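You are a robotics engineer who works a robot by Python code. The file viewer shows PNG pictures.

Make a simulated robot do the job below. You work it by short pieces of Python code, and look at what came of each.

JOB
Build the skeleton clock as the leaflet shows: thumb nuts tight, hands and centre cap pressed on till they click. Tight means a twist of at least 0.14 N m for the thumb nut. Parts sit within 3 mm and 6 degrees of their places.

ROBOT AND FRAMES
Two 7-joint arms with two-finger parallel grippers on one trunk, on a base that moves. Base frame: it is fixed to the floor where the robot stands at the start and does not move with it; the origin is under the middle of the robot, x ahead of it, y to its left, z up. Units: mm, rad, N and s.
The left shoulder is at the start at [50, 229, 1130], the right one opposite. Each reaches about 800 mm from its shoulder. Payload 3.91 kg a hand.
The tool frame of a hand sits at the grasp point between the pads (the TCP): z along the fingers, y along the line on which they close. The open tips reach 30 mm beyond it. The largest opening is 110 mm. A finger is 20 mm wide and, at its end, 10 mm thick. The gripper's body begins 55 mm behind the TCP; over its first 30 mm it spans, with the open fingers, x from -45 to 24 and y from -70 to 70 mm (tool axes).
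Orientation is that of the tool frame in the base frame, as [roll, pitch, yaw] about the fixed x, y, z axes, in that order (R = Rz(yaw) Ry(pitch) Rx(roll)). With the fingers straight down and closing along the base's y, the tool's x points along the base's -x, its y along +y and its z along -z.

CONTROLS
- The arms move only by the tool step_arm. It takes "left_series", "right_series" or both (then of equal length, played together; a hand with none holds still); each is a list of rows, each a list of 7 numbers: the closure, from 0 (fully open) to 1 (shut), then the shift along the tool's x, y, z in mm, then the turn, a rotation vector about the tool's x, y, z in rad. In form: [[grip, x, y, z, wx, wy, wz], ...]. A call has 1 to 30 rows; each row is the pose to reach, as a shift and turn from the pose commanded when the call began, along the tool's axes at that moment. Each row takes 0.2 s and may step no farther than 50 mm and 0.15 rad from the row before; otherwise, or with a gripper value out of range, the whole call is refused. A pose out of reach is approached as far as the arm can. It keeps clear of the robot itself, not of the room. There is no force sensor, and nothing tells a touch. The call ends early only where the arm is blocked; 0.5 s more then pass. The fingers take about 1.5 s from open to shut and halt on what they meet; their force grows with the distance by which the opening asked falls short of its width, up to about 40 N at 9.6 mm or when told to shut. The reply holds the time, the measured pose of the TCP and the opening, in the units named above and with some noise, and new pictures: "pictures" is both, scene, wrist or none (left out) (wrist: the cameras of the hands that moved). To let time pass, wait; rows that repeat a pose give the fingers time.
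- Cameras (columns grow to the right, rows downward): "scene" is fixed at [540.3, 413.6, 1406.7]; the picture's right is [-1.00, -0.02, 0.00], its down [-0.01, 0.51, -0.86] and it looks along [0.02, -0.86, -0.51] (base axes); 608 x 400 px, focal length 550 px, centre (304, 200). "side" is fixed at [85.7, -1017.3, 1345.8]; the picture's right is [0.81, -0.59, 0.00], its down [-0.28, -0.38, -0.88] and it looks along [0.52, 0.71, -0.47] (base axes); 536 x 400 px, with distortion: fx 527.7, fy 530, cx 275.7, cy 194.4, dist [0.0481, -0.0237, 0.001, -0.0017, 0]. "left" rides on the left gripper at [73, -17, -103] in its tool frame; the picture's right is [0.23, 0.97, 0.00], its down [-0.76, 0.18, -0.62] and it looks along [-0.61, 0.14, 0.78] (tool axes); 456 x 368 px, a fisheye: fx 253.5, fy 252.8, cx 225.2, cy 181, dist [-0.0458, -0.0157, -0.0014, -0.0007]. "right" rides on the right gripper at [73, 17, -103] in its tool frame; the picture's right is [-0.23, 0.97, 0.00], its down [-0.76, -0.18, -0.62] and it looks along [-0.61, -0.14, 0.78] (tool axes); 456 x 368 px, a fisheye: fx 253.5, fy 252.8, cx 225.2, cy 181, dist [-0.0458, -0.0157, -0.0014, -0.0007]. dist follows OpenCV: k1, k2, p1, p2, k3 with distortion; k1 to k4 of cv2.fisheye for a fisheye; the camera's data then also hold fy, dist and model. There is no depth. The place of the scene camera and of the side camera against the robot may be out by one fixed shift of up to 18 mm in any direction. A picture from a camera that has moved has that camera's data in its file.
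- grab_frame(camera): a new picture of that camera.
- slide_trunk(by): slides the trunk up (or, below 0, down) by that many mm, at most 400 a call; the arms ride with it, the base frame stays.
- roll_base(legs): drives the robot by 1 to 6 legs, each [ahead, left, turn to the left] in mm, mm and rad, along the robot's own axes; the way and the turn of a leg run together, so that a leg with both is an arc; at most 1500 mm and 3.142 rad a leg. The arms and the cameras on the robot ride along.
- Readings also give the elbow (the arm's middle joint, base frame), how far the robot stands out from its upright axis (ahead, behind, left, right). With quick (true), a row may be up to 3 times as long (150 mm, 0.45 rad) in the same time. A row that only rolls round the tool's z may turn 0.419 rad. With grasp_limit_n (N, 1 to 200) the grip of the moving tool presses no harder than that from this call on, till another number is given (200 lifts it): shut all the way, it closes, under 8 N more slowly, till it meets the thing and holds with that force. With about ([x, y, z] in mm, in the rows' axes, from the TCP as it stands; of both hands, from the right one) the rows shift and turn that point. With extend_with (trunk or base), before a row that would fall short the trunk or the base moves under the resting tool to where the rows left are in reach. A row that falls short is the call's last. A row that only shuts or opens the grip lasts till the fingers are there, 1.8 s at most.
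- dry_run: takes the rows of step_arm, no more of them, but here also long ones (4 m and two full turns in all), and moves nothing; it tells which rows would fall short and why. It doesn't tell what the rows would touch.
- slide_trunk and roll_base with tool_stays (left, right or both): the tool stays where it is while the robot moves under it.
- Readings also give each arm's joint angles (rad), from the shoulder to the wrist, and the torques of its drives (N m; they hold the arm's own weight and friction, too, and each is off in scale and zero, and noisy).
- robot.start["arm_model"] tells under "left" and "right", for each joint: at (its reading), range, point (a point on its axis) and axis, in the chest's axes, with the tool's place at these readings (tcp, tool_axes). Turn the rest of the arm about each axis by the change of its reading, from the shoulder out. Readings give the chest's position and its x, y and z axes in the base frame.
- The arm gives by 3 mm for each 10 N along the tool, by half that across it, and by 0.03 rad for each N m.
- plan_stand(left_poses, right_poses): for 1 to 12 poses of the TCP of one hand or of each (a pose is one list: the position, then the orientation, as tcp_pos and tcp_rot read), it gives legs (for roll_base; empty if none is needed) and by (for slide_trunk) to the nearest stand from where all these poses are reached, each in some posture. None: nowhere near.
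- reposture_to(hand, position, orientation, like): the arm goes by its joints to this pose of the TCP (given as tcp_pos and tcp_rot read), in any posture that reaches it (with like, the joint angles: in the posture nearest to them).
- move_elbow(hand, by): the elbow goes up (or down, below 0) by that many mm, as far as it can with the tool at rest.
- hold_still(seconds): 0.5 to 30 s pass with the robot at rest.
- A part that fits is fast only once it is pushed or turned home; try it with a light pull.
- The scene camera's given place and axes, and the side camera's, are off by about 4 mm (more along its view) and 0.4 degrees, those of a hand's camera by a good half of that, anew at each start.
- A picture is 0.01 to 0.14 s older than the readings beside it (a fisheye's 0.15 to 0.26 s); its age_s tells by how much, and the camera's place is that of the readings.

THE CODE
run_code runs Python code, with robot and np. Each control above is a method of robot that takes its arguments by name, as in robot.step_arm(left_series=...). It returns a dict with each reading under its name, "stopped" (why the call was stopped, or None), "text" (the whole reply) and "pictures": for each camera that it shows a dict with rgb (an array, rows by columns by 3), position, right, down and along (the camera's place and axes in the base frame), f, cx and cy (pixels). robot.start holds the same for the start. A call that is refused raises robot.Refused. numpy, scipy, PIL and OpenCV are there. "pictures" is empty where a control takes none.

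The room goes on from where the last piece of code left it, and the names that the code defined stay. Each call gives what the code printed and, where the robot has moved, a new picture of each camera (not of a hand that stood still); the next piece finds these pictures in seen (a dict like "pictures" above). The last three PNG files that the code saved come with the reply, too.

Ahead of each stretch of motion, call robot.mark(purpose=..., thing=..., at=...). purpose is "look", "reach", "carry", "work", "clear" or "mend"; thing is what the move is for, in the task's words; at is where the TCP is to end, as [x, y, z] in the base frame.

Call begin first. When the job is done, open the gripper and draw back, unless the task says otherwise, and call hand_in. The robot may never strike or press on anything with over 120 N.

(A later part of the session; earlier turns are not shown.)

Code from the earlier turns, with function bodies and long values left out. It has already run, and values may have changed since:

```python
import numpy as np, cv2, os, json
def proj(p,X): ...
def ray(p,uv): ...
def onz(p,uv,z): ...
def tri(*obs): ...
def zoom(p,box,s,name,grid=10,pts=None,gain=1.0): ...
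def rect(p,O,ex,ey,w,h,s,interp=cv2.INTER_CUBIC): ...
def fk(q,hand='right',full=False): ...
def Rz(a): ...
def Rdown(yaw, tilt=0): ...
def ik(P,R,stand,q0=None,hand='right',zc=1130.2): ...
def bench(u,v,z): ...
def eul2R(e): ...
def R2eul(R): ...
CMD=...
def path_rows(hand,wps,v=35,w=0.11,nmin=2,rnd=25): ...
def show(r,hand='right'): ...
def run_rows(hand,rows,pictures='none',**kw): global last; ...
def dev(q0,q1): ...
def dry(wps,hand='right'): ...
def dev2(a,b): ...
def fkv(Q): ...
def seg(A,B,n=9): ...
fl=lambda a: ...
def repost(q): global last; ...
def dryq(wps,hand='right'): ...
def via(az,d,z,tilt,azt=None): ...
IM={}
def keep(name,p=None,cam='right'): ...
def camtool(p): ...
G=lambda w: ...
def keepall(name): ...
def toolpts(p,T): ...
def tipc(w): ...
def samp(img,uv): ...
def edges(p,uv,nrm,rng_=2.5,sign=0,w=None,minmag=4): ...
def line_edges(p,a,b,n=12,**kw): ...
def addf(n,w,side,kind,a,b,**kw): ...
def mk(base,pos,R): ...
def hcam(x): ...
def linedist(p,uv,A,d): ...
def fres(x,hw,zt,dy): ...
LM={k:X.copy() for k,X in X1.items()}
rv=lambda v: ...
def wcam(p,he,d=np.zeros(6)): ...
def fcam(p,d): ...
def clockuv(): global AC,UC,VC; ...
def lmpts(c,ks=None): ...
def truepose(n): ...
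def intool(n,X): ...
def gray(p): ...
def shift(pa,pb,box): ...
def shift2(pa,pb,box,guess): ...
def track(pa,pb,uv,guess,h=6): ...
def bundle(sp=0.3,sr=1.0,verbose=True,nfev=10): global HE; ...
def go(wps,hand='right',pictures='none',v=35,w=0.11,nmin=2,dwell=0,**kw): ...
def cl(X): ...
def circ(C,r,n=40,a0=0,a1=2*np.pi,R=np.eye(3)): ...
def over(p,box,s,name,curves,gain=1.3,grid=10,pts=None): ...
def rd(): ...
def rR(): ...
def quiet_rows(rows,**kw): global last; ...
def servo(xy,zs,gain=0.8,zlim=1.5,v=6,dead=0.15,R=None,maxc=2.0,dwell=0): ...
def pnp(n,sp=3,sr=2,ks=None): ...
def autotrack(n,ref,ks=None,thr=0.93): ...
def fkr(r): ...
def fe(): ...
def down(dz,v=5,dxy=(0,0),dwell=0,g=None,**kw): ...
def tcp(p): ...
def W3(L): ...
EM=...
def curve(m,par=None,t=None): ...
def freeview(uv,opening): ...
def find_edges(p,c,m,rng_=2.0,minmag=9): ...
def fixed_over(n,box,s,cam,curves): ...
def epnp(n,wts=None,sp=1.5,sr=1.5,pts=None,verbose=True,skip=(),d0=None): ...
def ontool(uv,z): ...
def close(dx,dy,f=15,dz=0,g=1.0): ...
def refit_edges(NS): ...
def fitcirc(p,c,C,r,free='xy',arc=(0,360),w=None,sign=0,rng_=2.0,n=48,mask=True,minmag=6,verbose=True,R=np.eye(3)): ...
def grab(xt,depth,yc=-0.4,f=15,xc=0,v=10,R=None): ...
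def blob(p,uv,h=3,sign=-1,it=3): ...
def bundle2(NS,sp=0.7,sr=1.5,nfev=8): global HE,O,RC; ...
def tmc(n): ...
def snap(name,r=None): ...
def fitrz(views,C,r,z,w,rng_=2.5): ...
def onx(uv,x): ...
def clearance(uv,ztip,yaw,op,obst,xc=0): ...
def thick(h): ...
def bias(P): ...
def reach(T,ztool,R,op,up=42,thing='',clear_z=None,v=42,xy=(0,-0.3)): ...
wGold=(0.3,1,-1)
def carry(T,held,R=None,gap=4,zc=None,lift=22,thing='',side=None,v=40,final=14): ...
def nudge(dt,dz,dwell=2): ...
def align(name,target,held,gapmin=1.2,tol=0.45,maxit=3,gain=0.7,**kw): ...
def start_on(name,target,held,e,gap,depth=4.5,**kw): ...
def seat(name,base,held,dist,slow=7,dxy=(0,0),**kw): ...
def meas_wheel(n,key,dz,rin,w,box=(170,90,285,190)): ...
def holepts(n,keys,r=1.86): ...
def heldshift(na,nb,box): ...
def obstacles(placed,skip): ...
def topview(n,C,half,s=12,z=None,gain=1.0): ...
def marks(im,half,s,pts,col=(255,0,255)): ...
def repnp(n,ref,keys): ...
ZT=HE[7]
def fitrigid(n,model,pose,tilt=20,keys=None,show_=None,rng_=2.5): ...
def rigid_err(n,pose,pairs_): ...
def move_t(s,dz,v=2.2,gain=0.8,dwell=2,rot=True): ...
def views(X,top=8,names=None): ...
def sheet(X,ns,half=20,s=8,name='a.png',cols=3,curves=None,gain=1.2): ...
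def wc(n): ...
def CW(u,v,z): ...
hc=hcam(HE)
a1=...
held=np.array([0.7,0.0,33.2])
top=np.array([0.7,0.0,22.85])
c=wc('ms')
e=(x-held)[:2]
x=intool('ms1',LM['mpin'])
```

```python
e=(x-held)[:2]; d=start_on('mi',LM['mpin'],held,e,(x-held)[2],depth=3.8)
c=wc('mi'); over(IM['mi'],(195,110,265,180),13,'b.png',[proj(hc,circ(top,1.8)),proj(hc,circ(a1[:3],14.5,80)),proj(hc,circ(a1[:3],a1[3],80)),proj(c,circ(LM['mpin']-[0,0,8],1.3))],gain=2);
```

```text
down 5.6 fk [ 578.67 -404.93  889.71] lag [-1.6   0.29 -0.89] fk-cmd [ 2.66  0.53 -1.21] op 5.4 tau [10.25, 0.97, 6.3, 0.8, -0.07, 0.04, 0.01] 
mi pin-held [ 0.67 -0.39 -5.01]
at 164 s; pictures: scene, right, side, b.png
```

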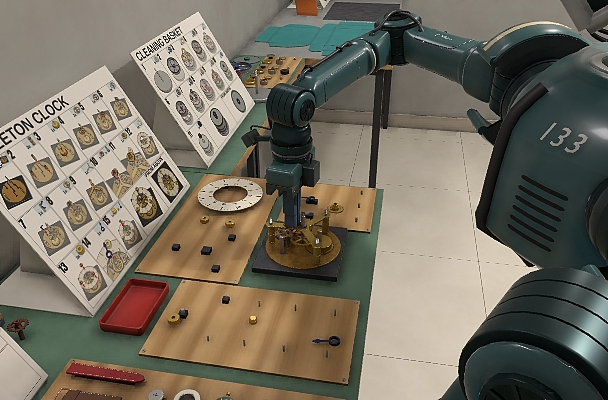

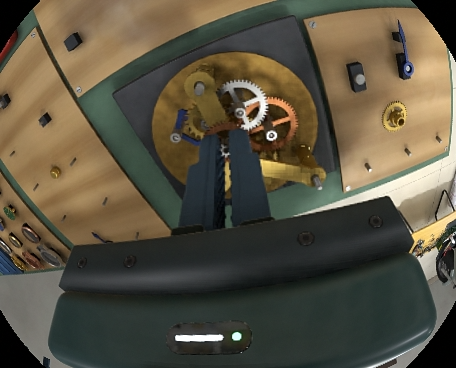

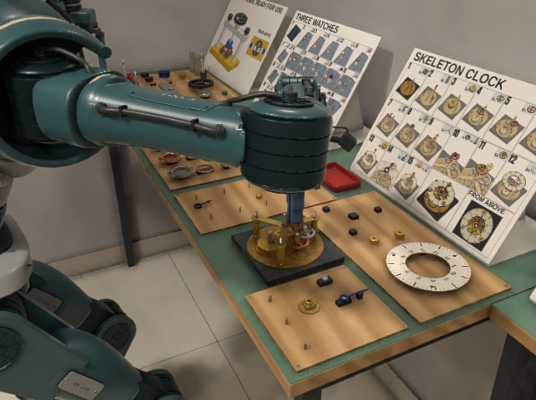

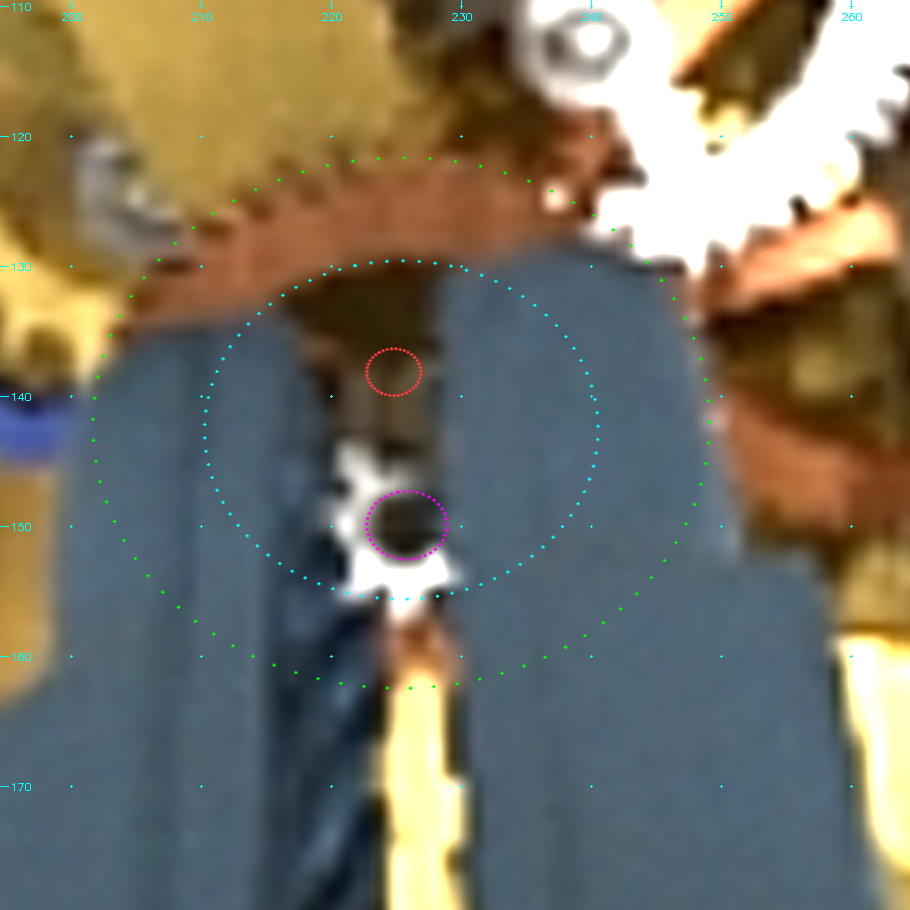

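```python
down(3.6,v=2,dxy=(CMD['right']['R']@np.r_[0.3,-0.2,0])[:2],dwell=2); snap('md'); epnp('md',verbose=False); print(intool('md',LM['mpin']-[0,0,8])-held)
c=wc('md'); over(IM['md'],(195,110,265,180),13,'b.png',[proj(hc,circ(top,1.8)),proj(hc,circ(a1[:3],14.5,80)),proj(hc,circ(a1[:3],a1[3],80)),proj(c,circ(LM['mpin'],1.3))],gain=2);
# hour wheel from the stored pictures
print(views(LM['hourwheel'],8))
sheet(LM['hourwheel']-[0,0,6],['cg','p3g','ms','cr','rr','p1u'],half=28,s=6,name='a.png',curves=[circ(LM['hourwheel'],4.8),circ(LM['hourwheel'],3.7)])
```

```text
down 3.6 fk [ 578.78 -405.44  887.06] lag [-0.24 -0.6   0.95] fk-cmd [ 2.42 -0.07 -0.26] op 5.4 tau [9.43, 0.0, 5.36, 1.08, 0.05, 0.0, 0.03] 
[ 0.4  -0.54  0.07]
[(189, 'cc', [319.0, 191.0], 44, 168, False), (191, 'cg', [321.0, 192.0], 44, 168, False), (194, 'p3g', [335.0, 177.0], 46, 24, False), (211, 'rd', [57.0, 119.0], 47, -78, True), (211, 'rr', [57.0, 119.0], 47, -78, False), (224, 'p1u', [106.0, 141.0], 52, -59, False), (229, 'gr', [43.0, 140.0], 42, -77, False), (231, 'gd', [43.0, 138.0], 42, -77, True)]
at 165 s; pictures: scene, side, b.png, a.png
```

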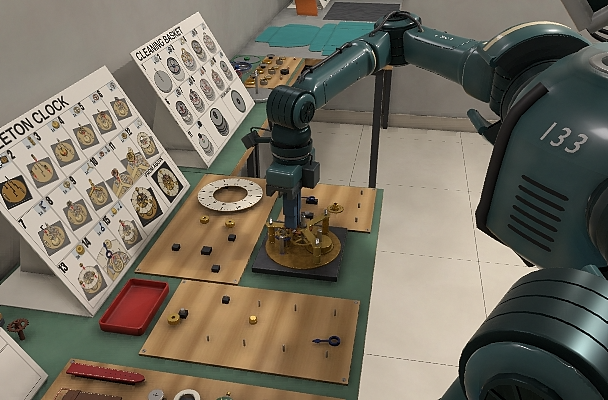

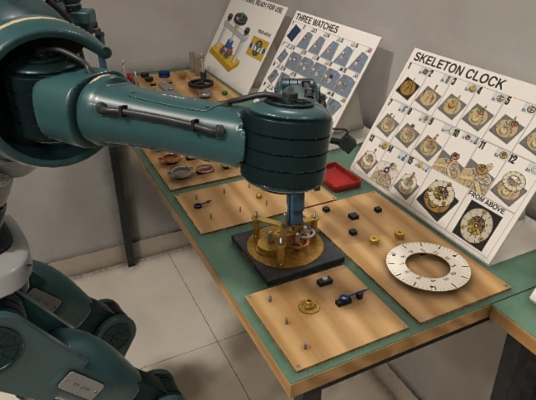

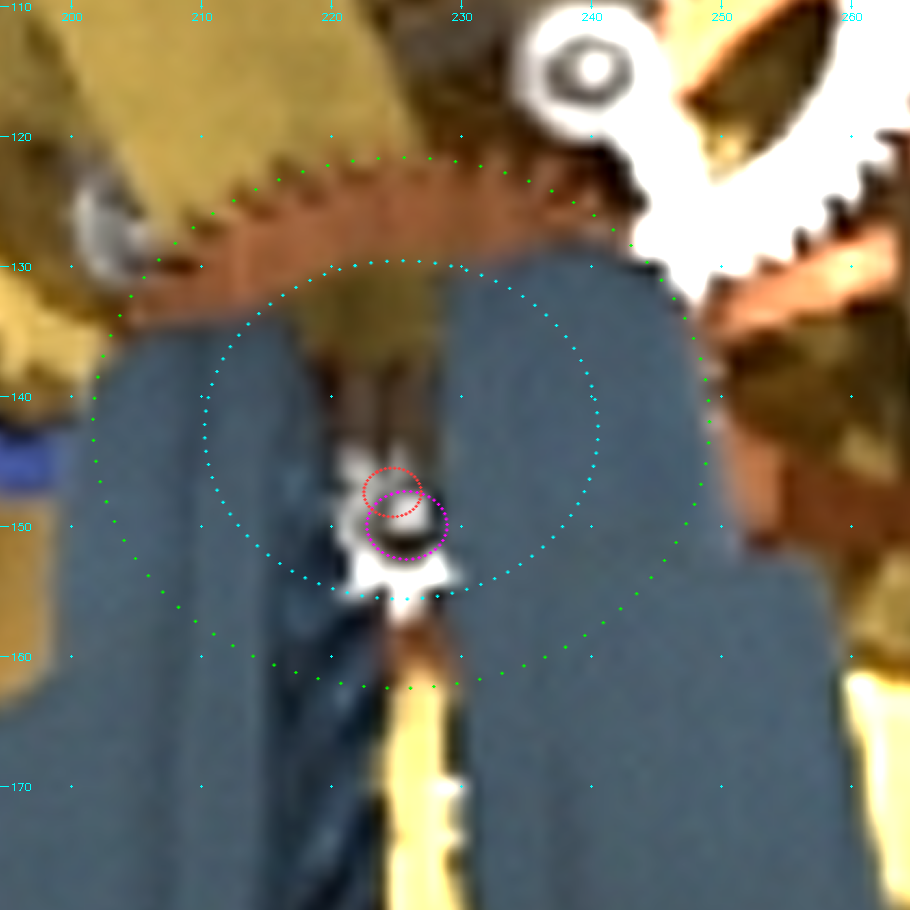

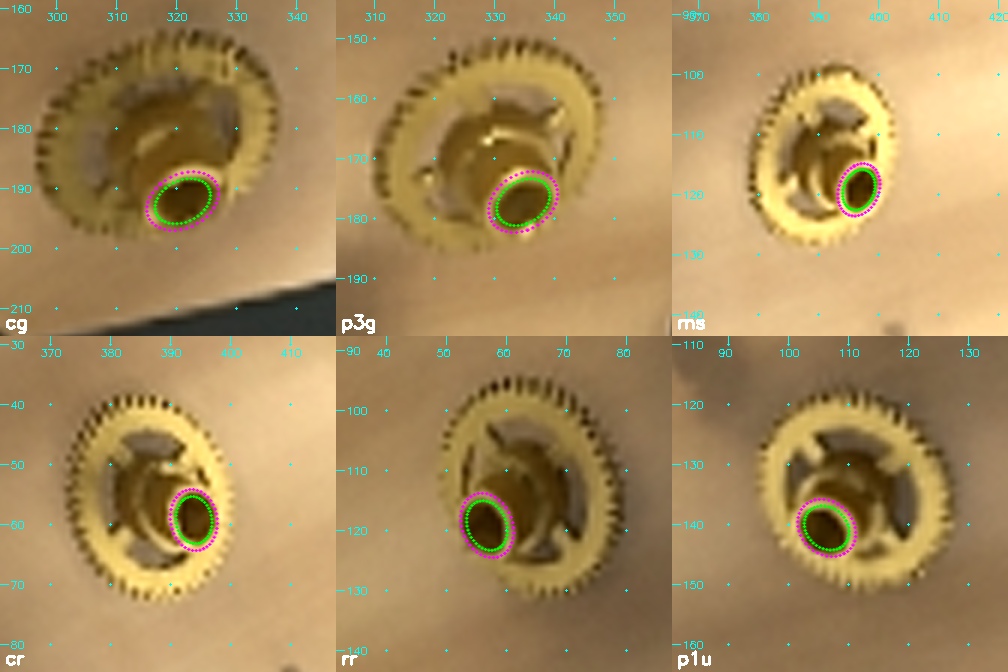

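```python
H=LM['hourwheel']
sheet(H-[0,0,6],['cg','p3g','cr','p1u'],half=26,s=10,cols=2,name='a.png',curves=[circ(H,5.0),circ(H-[0,0,6.5],6.8),circ(H-[0,0,11],16.6,70),circ(H-[0,0,11],10.5,50)],gain=1.3)
```

```text
at 165 s; pictures: a.png
```

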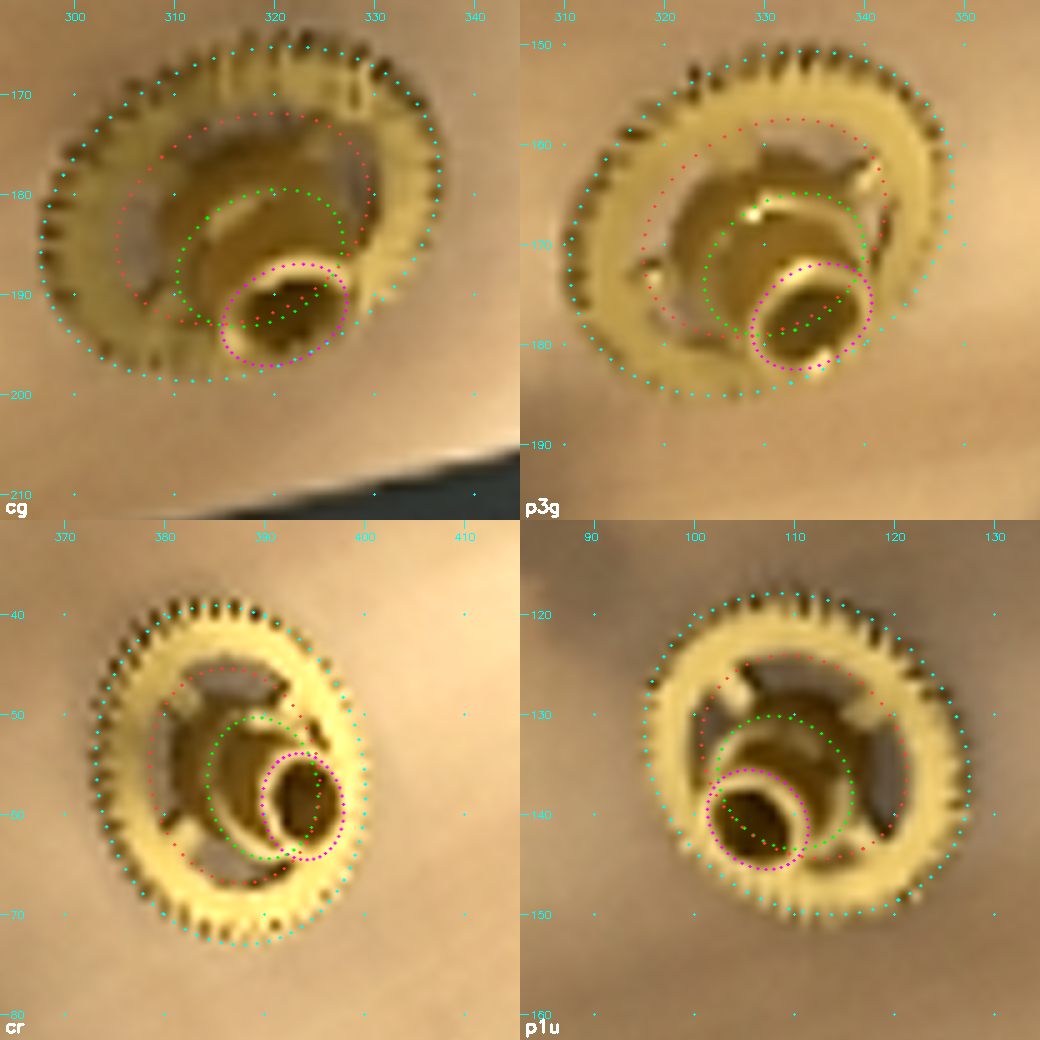

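```python
robot.mark(purpose='clear',thing='minute wheel',at=fl(CMD['right']['P']+[0,0,30]))
r=quiet_rows([[G(21),0,0,0,0,0,0]]); print(r['right_opening']); snap('mr'); epnp('mr',verbose=False)
Rg=Rdown(AC+np.radians(160))
r=reach(LM['hourwheel'],ZT-4.5,Rg,21,up=30,thing='hour wheel')
c=wc('mr'); M=CW(20.5,0.55,48.8); over(IM['mr'],(185,105,270,190),11,'b.png',[proj(c,circ(M,4.7)),proj(c,circ(M-[0,0,8.3],14.5,70)),proj(c,circ(M-[0,0,8.3],9.24,70)),proj(c,circ(CW(0,0,63),3.4))],gain=1.6);
```

```text
21.6
t 168.0 stopped None tcp [ 495.3 -547.1  841.7] err [ 1.84 -1.43  0.14] rot err mrad [ 4.   -2.26  6.52] open 21.6
   q [1.442, 1.644, -1.784, 2.117, 1.398, -1.271, -2.131] tau [5.23, 1.29, 5.86, 1.57, -0.05, -0.03, 0.04] chest [187.5, -129.0, 1125.3]
at 168 s; pictures: scene, right, side, b.png
```

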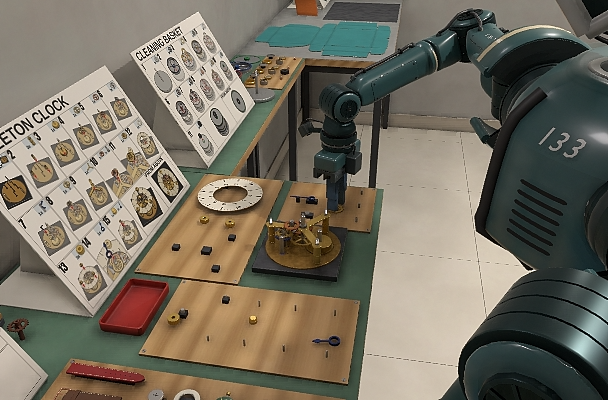

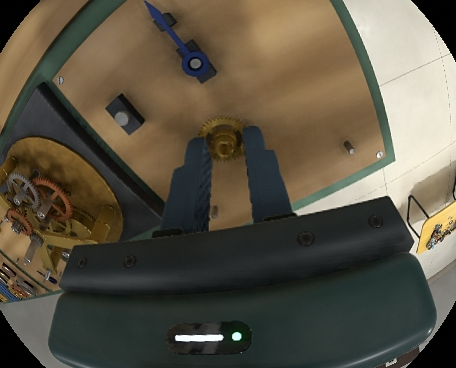

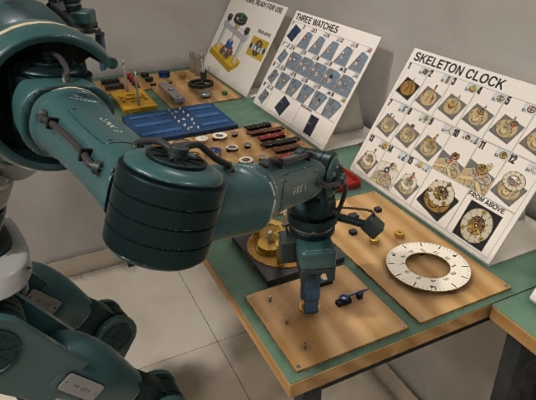

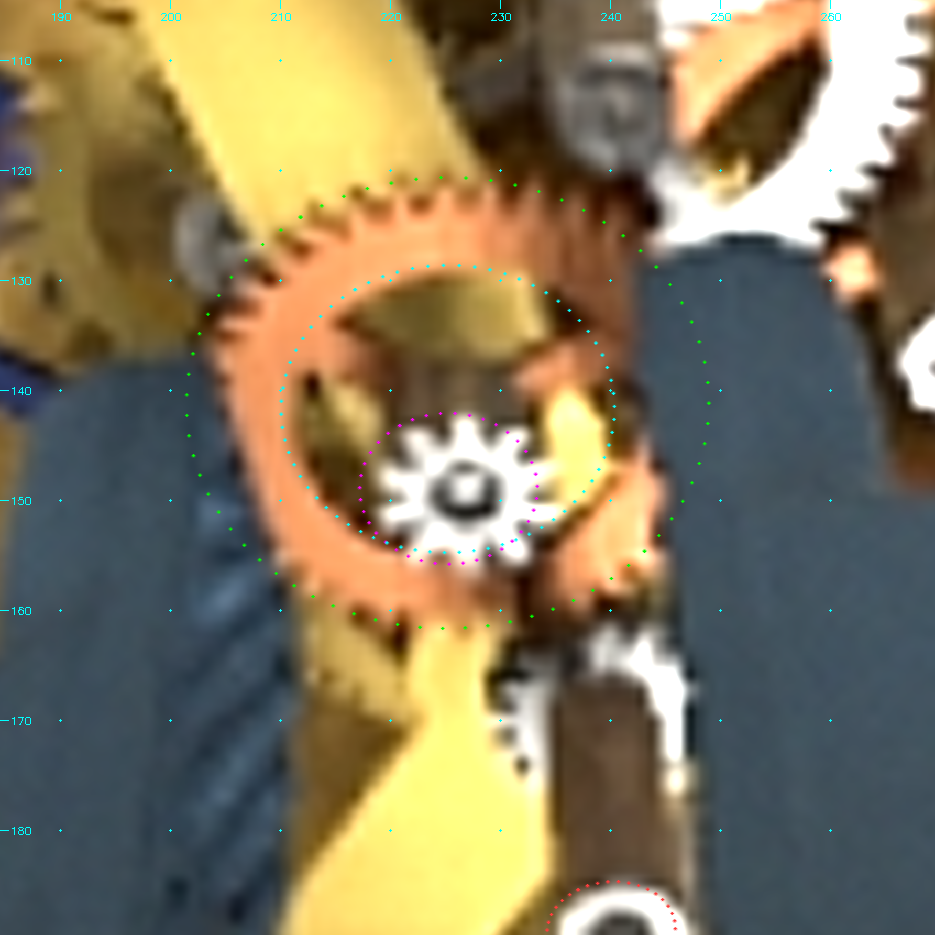

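```python
keepall('hg'); epnp('hg',sp=3); print('tmc',tmc('hg'),fe()); c=wc('hg')
xt=intool('hg',LM['hourwheel']); print(xt)
t1=fitcirc(IM['hg'],hc,xt,3.75,'xyr',sign=-1,mask=False,rng_=2,minmag=3)
d2=fitcirc(IM['hg'],hc,np.r_[t1[:2],xt[2]+11],10.6,'xyr',w=-np.array(wGold),rng_=2,minmag=2)
over(IM['hg'],(0,0,456,260),2.6,'a.png',[lmpts(c)],grid=20)
over(IM['hg'],(190,105,265,180),13,'b.png',[proj(hc,circ(t1[:3],t1[3])),proj(hc,circ(t1[:3]+[0,0,6],7)),proj(hc,circ(d2[:3],d2[3],80)),proj(hc,circ(d2[:3],16.6,80))],gain=1.7);
```

```text
hg d [ 0.38 -0.61  0.2   0.45  1.18  0.61] sd [0.15 0.15 0.15] rim:59/0.0/0.1 Cnear:16/0.3/0.3 Cfar:13/0.1/0.1 Cleft:24/0.4/0.4 Cright:24/-0.2/0.2 Aleft:21/-0.2/0.2 Bnear:27/-0.0/0.1
tmc [ 2.22 -2.04  0.34] [ 2.15 -2.55 -0.67]
[ 0.07 -1.23 24.82]
circle [ 0.32 -0.79 24.82  3.96] n 43 mad 0.21
circle [ 0.65 -1.37 35.82 11.18] n 19 mad 0.15
at 168 s; pictures: a.png, b.png
```

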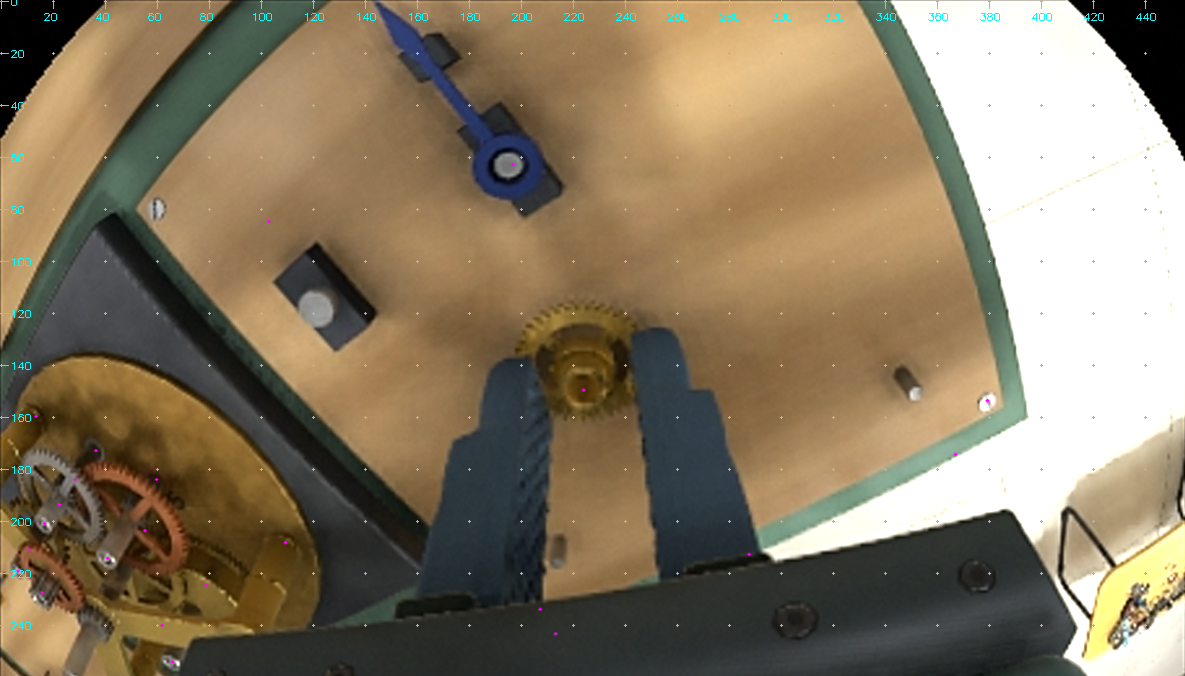

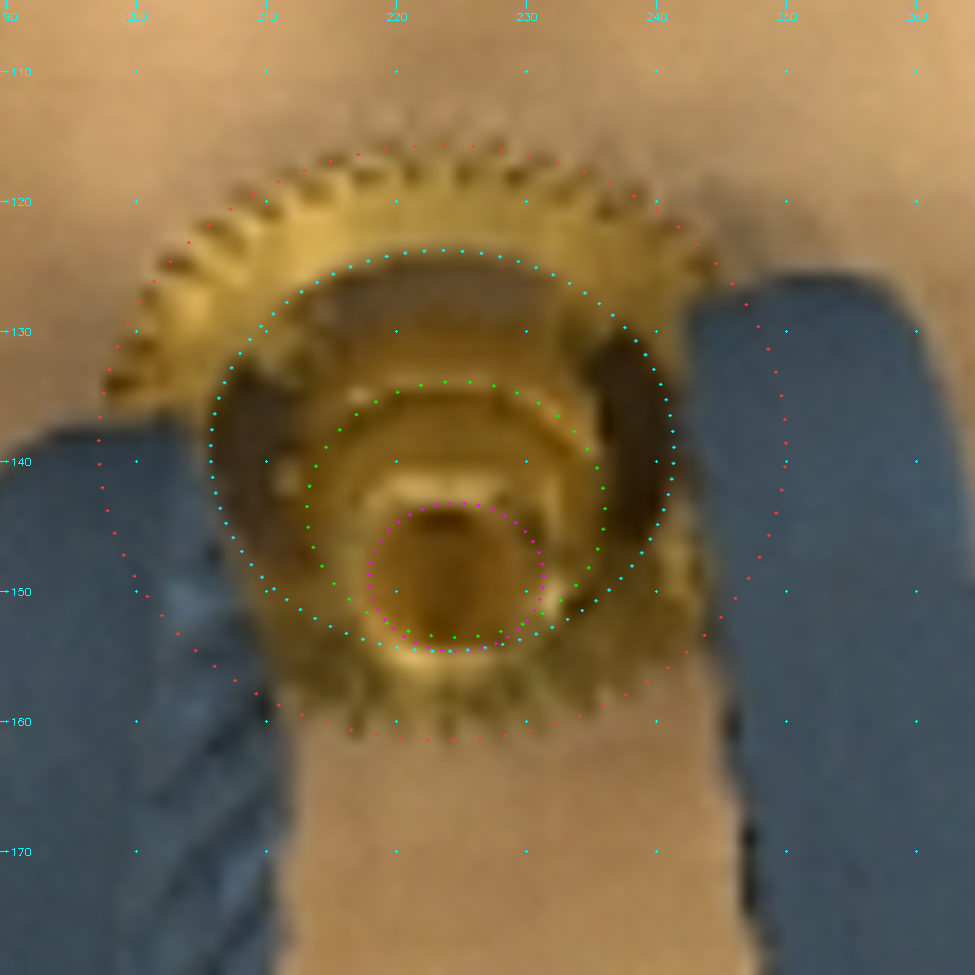

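```python
robot.mark(purpose='reach',thing='hour wheel',at=fl(CMD['right']['P']+CMD['right']['R']@np.r_[0.2,-0.7,0.4]))
r=close(0.2,-0.7,f=18,dz=0.4)
```

```text
t 169.1 stopped None tcp [ 495.4 -546.4  841.1] err [ 1.42 -1.24 -0.06] rot err mrad [ 3.01 -4.    6.53] open 10.4
   q [1.442, 1.642, -1.784, 2.121, 1.398, -1.271, -2.128] tau [4.69, 1.68, 5.58, 1.38, 0.0, 0.05, 0.08] chest [187.5, -129.0, 1125.3]
at 169 s; pictures: scene, right, side
```

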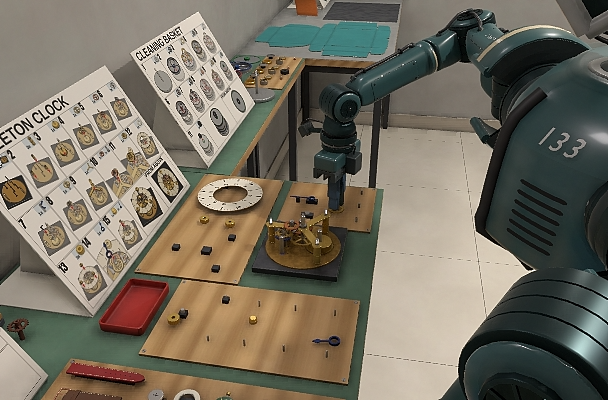

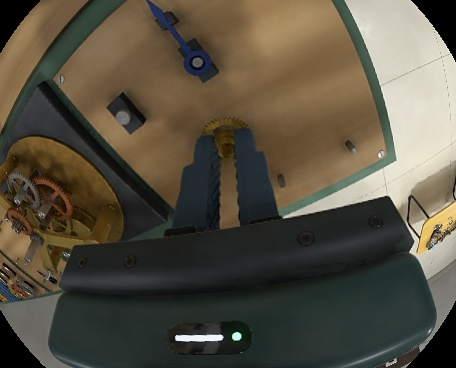

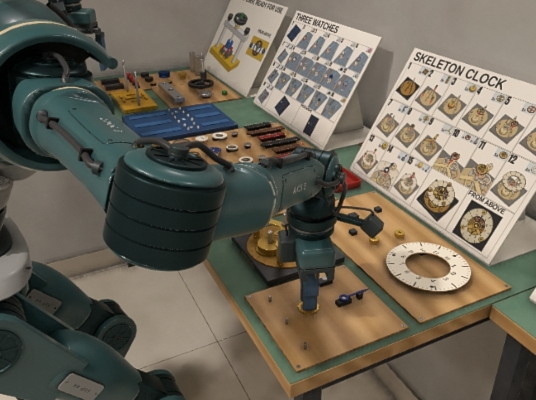

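```python
keepall('hc'); epnp('hc',sp=3); xt=intool('hc',LM['hourwheel']); print(xt)
h1=fitcirc(IM['hc'],hc,np.r_[xt[0],-0.1,xt[2]+11],11.18,'x',arc=(-35,35),w=-np.array(wGold),mask=False,rng_=2.5,minmag=2)
h0=np.r_[h1[0]-0.3,0,xt[2]]
over(IM['hc'],(190,105,265,180),13,'b.png',[proj(hc,circ(h0,3.9)),proj(hc,circ(h0+[0,0,6],7)),proj(hc,circ(h1[:3],h1[3],80)),proj(hc,circ(h1[:3],16.6,80))],gain=2);
Dc=CW(165,-170,0); print(views(Dc,14))
```

```text
hc d [ 0.45 -0.21  0.7   0.5   1.26  0.37] sd [0.15 0.15 0.15] rim:58/0.0/0.2 Cnear:18/0.3/0.3 Cfar:13/0.1/0.1 Cleft:26/0.4/0.4 Cright:24/-0.2/0.2 Aleft:21/-0.3/0.3 Bnear:26/-0.1/0.2
[ 0.41 -0.19 24.72]
circle [-0.26 -0.1  35.72 11.18] n 48 mad 0.1
[(265, 'wd', [12.0, 129.0], 37, -28, True), (266, 'wr', [11.0, 128.0], 36, -28, False), (285, 'wi', [28.0, 115.0], 42, -28, True), (287, 'ws_1', [29.0, 114.0], 42, -28, False), (288, 'ws_0', [32.0, 112.0], 43, -28, False), (290, 'ws', [32.0, 112.0], 43, -28, False), (331, 'p2s', [113.0, 215.0], 38, -46, False), (375, 'leaf0', [5.0, 74.0], 27, -57, True), (455, 'gc', [58.0, 283.0], 18, -53, False), (458, 'bh', [6.0, 219.0], 23, -72, False), (458, 'gg', [59.0, 282.0], 18, -53, False), (498, 'rc', [15.0, 261.0], 17, -65, False), (498, 'rg', [15.0, 260.0], 17, -65, False), (566, 'pre', [51.0, 106.0], 17, -44, True)]
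at 169 s; pictures: b.png
```

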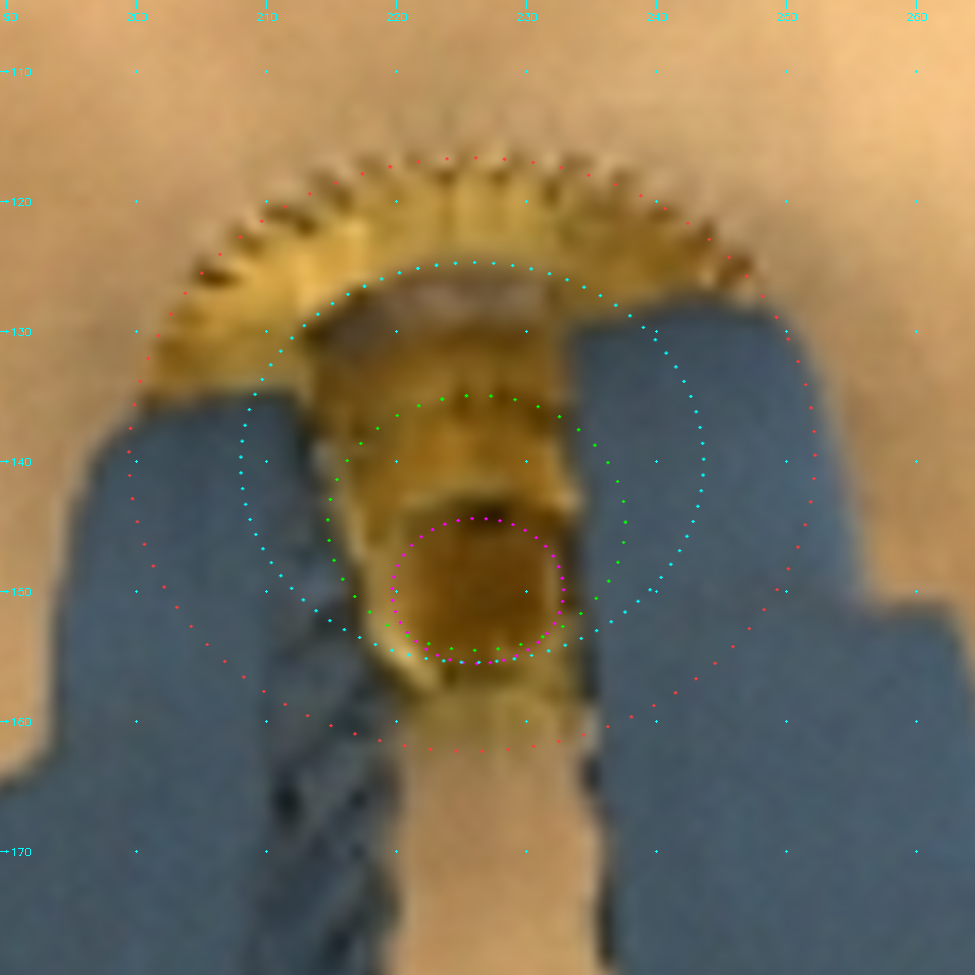

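```python
held=np.array([-0.4,-0.1,37.7]); top=np.array([-0.45,-0.1,24.7])
r=carry(LM['ctop'],held,R=Rdown(AC+np.radians(165)),gap=1.5,lift=16,thing='hour wheel',final=10)
```

```text
t 171.8 stopped None tcp [ 558.2 -405.   919.4] err [ 0.83 -2.04 -1.86] rot err mrad [-2.36  1.08 -1.75] open 10.1
   q [1.559, 1.196, -1.616, 2.154, 1.536, -1.527, -1.751] tau [8.79, 0.05, 6.15, 0.51, -0.15, 0.09, 0.03] chest [187.5, -129.0, 1125.1]
at 172 s; pictures: scene, right, side
```

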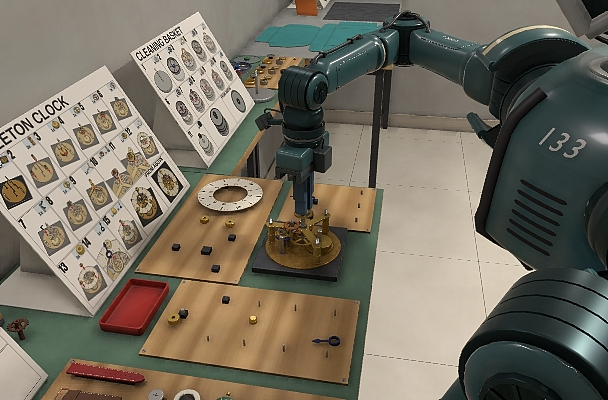

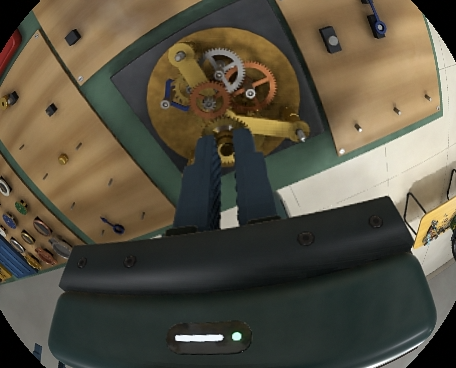

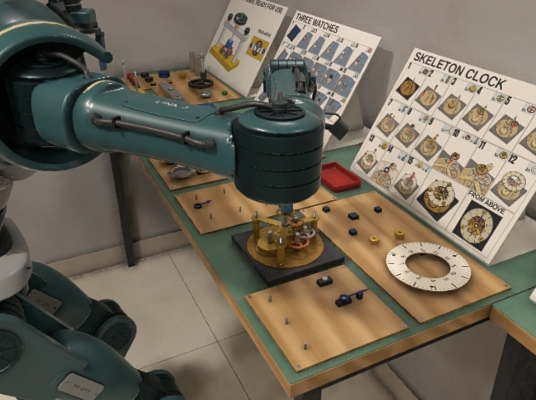

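```python
keepall('hs'); epnp('hs'); c=wc('hs'); print('tmc',tmc('hs'),'fe',fe()); CT=CW(0,0,63); x=intool('hs',CT); print('tube-held',x-held)
over(IM['hs'],(150,30,330,180),6,'a.png',[lmpts(c),proj(c,circ(LM['cbot'],EM['rim']['par'][0],120))],gain=1.5)
over(IM['hs'],(190,95,265,170),13,'b.png',[proj(hc,circ(top,3.9)),proj(hc,circ(h1[:3],h1[3],80)),proj(hc,circ(h1[:3],16.6,80)),proj(c,circ(CW(0,0,42.5),3.4))],gain=2);
```

```text
hs d [ 0.67  0.08  0.02 -0.27  0.03 -0.15] sd [0.14 0.12 0.11] rim:87/0.0/0.1 Cnear:32/0.1/0.1 Cleft:35/-0.0/0.1 Cright:19/0.0/0.1 Aright:52/0.1/0.2 Aleft:40/0.0/0.1 Afar:17/-0.3/0.3 Bnear:26/-0.2/0.2 Bleft:21/0.1/0.1
tmc [ 1.5  -1.95 -1.83] fe [ 1.04 -2.   -2.62]
tube-held [ 0.35 -1.93  2.67]
at 172 s; pictures: a.png, b.png
```

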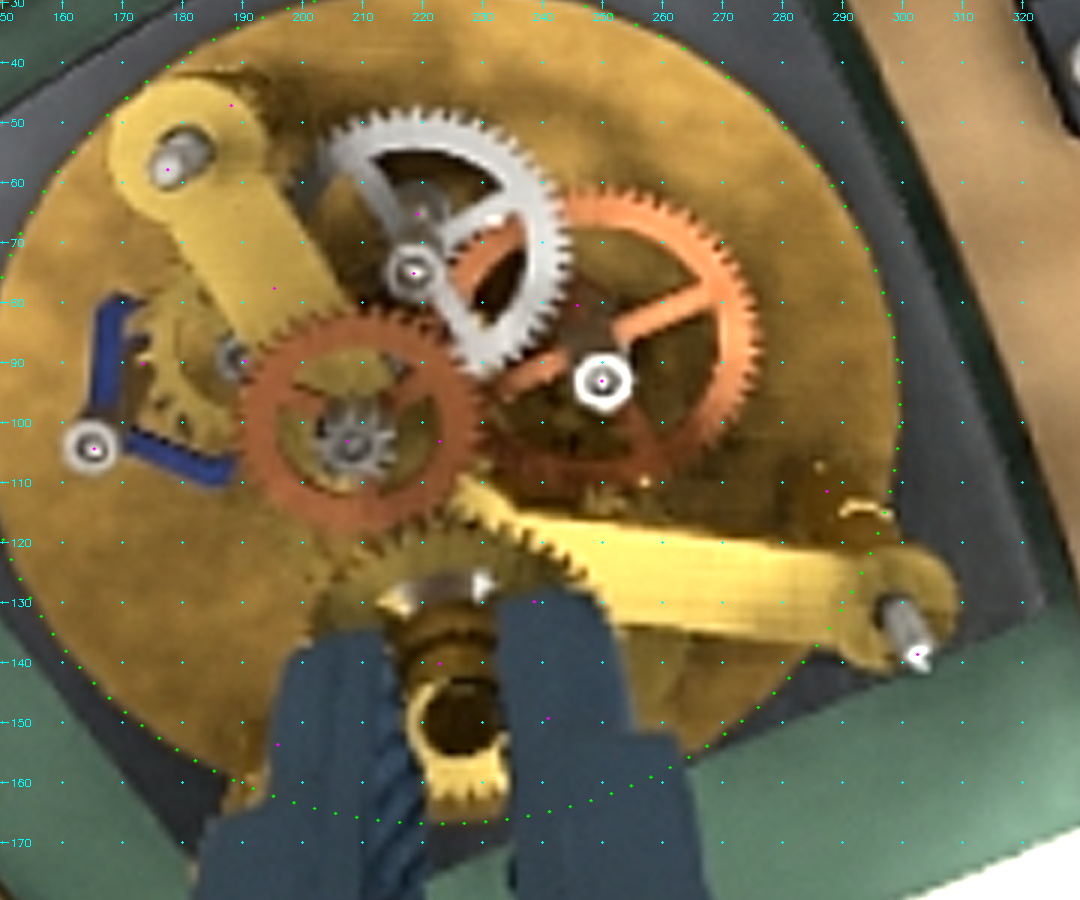

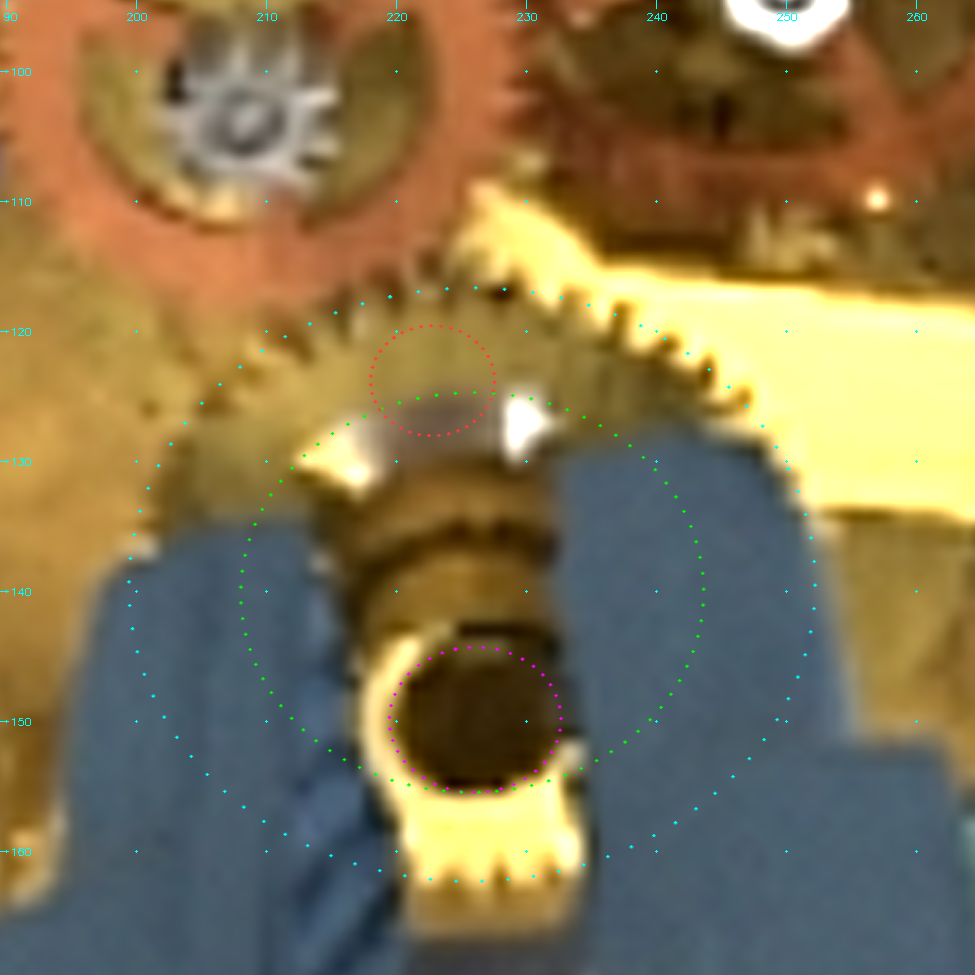

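```python
e=(x-held)[:2]; nudge(0.7*e,1.0); snap('hs1'); epnp('hs1',verbose=False); x=intool('hs1',CT); print('tube-held',x-held)
```

```text
tube-held [-0.28 -0.55  2.44]
at 173 s; pictures: scene, side
```

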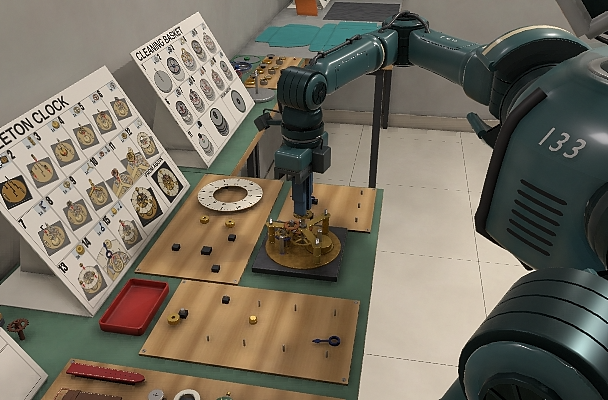

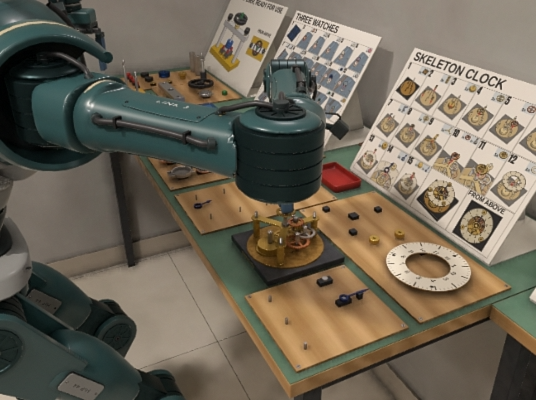

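```python
e=(x-held)[:2]; d=start_on('hi',CT,held,e*1.2,(x-held)[2],depth=3.5)
c=wc('hi'); over(IM['hi'],(190,95,265,170),13,'b.png',[proj(hc,circ(top,3.9)),proj(hc,circ(h1[:3],h1[3],80)),proj(hc,circ(h1[:3],16.6,80)),proj(c,circ(CW(0,0,42.5),3.4))],gain=2);
```

```text
down 5.9 fk [ 560.68 -403.2   913.6 ] lag [0.72 0.51 1.62] fk-cmd [ 2.54 -1.74 -0.71] op 10.1 tau [9.25, -0.57, 5.79, 0.22, -0.08, 0.43, -0.01] 
hi pin-held [-0.46  1.12 -2.14]
at 174 s; pictures: scene, right, side, b.png
```

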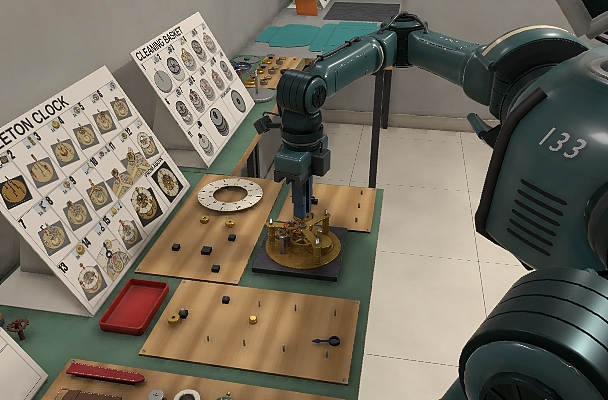

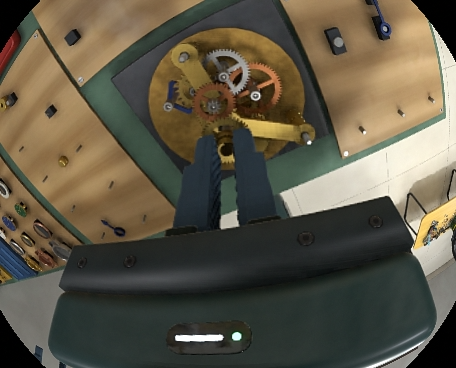

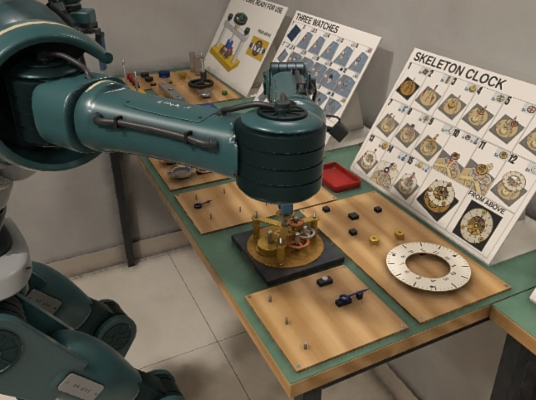

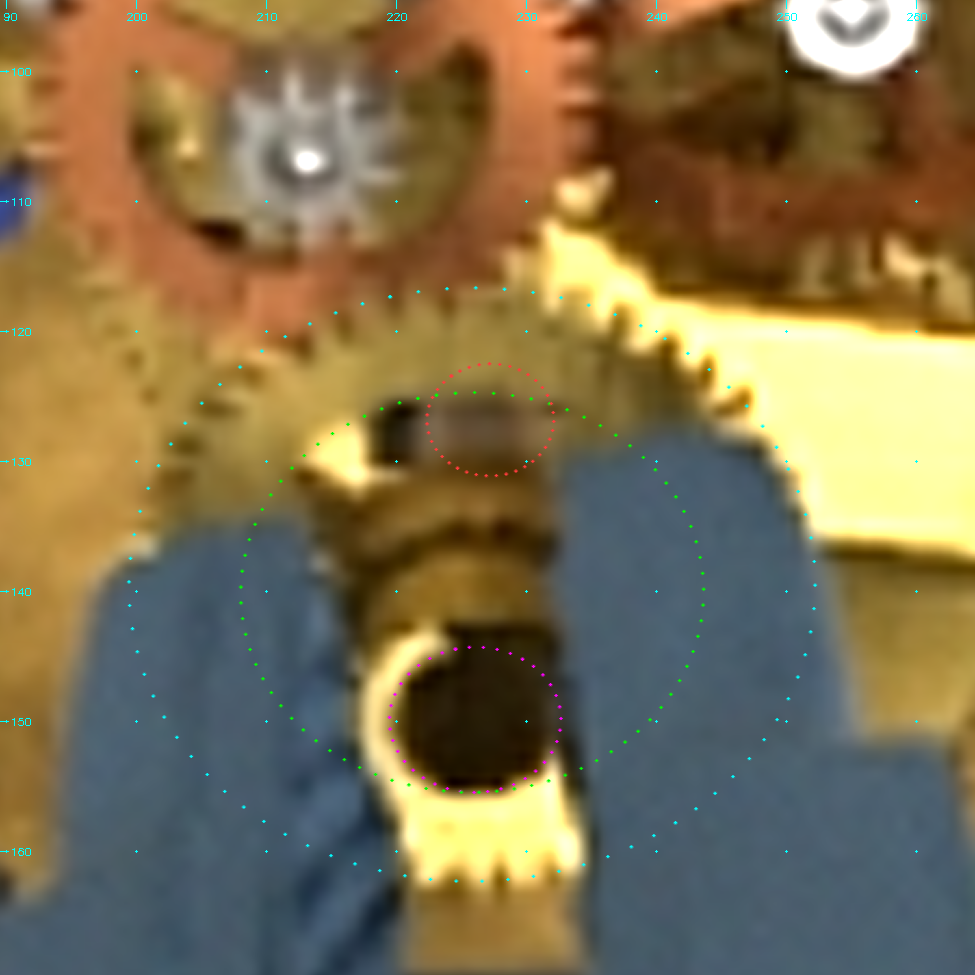

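```python
move_t(np.array([-0.3,0.75,0]),7,v=2.4,gain=0.8); snap('hj'); epnp('hj',verbose=False); x=intool('hj',CT); print('tube-held',x-held)
c=wc('hj'); over(IM['hj'],(190,95,265,170),13,'b.png',[proj(hc,circ(top,3.9)),proj(hc,circ(h1[:3],h1[3],80)),proj(hc,circ(h1[:3],16.6,80)),proj(c,circ(LM['ctop'],1.5))],gain=2);
```

```text
lag [-0.31  0.91 -0.16] tau [8.84, 0.88, 5.63, 0.87, 0.0, 0.26, -0.05] op 10.1
tube-held [-0.28  0.98 -8.84]
at 175 s; pictures: scene, right, side, b.png
```

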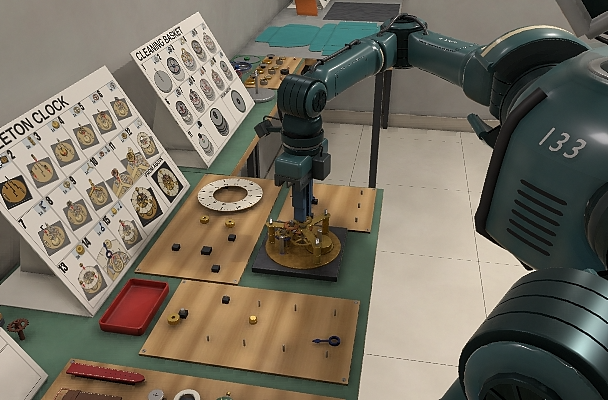

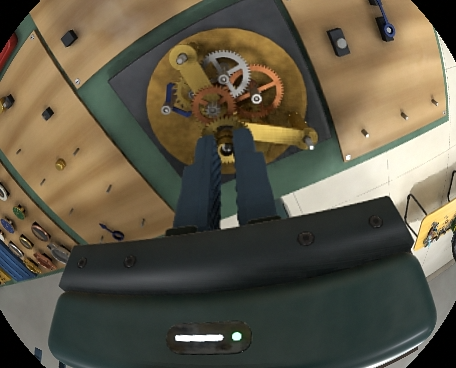

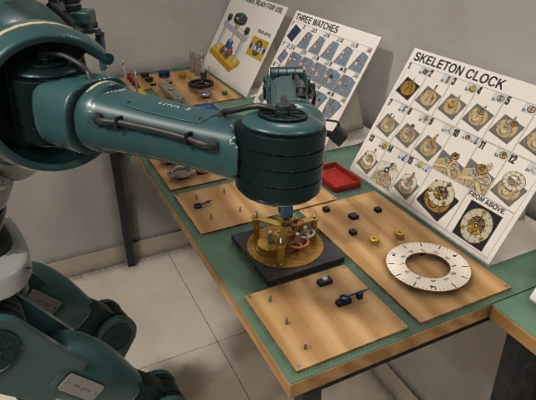

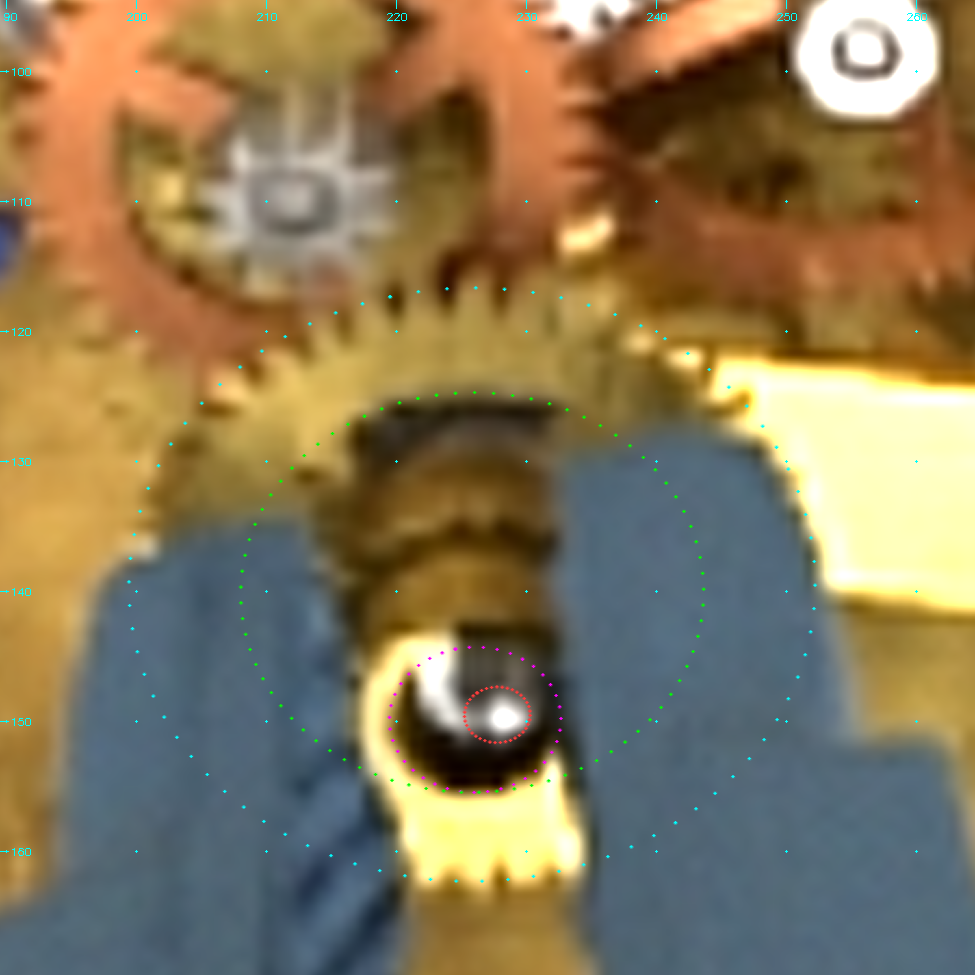

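```python
move_t(np.array([-0.1,0.8,0]),11,v=2.8,gain=0.9); snap('hd'); epnp('hd',verbose=False); x=intool('hd',CW(0,0,38.5)); print('bridge-held',x-held)
c=wc('hd'); over(IM['hd'],(190,105,265,180),13,'b.png',[proj(hc,circ(top,3.9)),proj(hc,circ(h1[:3],h1[3],80)),proj(hc,circ(h1[:3],16.6,80)),proj(c,circ(CT,3.4))],gain=2);
c=wc('cr'); over(IM['cr'],(205,120,245,165),20,'a.png',[proj(c,circ(CW(0,0,38.5),6.3)),proj(c,circ(CW(0,0,42.5),6.3)),proj(c,circ(CW(0,0,42.5),3.4))],gain=2);
```

```text
lag [0.22 0.46 1.48] tau [8.15, 0.84, 5.31, 1.23, -0.01, 0.09, 0.01] op 10.1
bridge-held [-0.01  0.72  5.32]
at 176 s; pictures: scene, right, side, b.png, a.png
```

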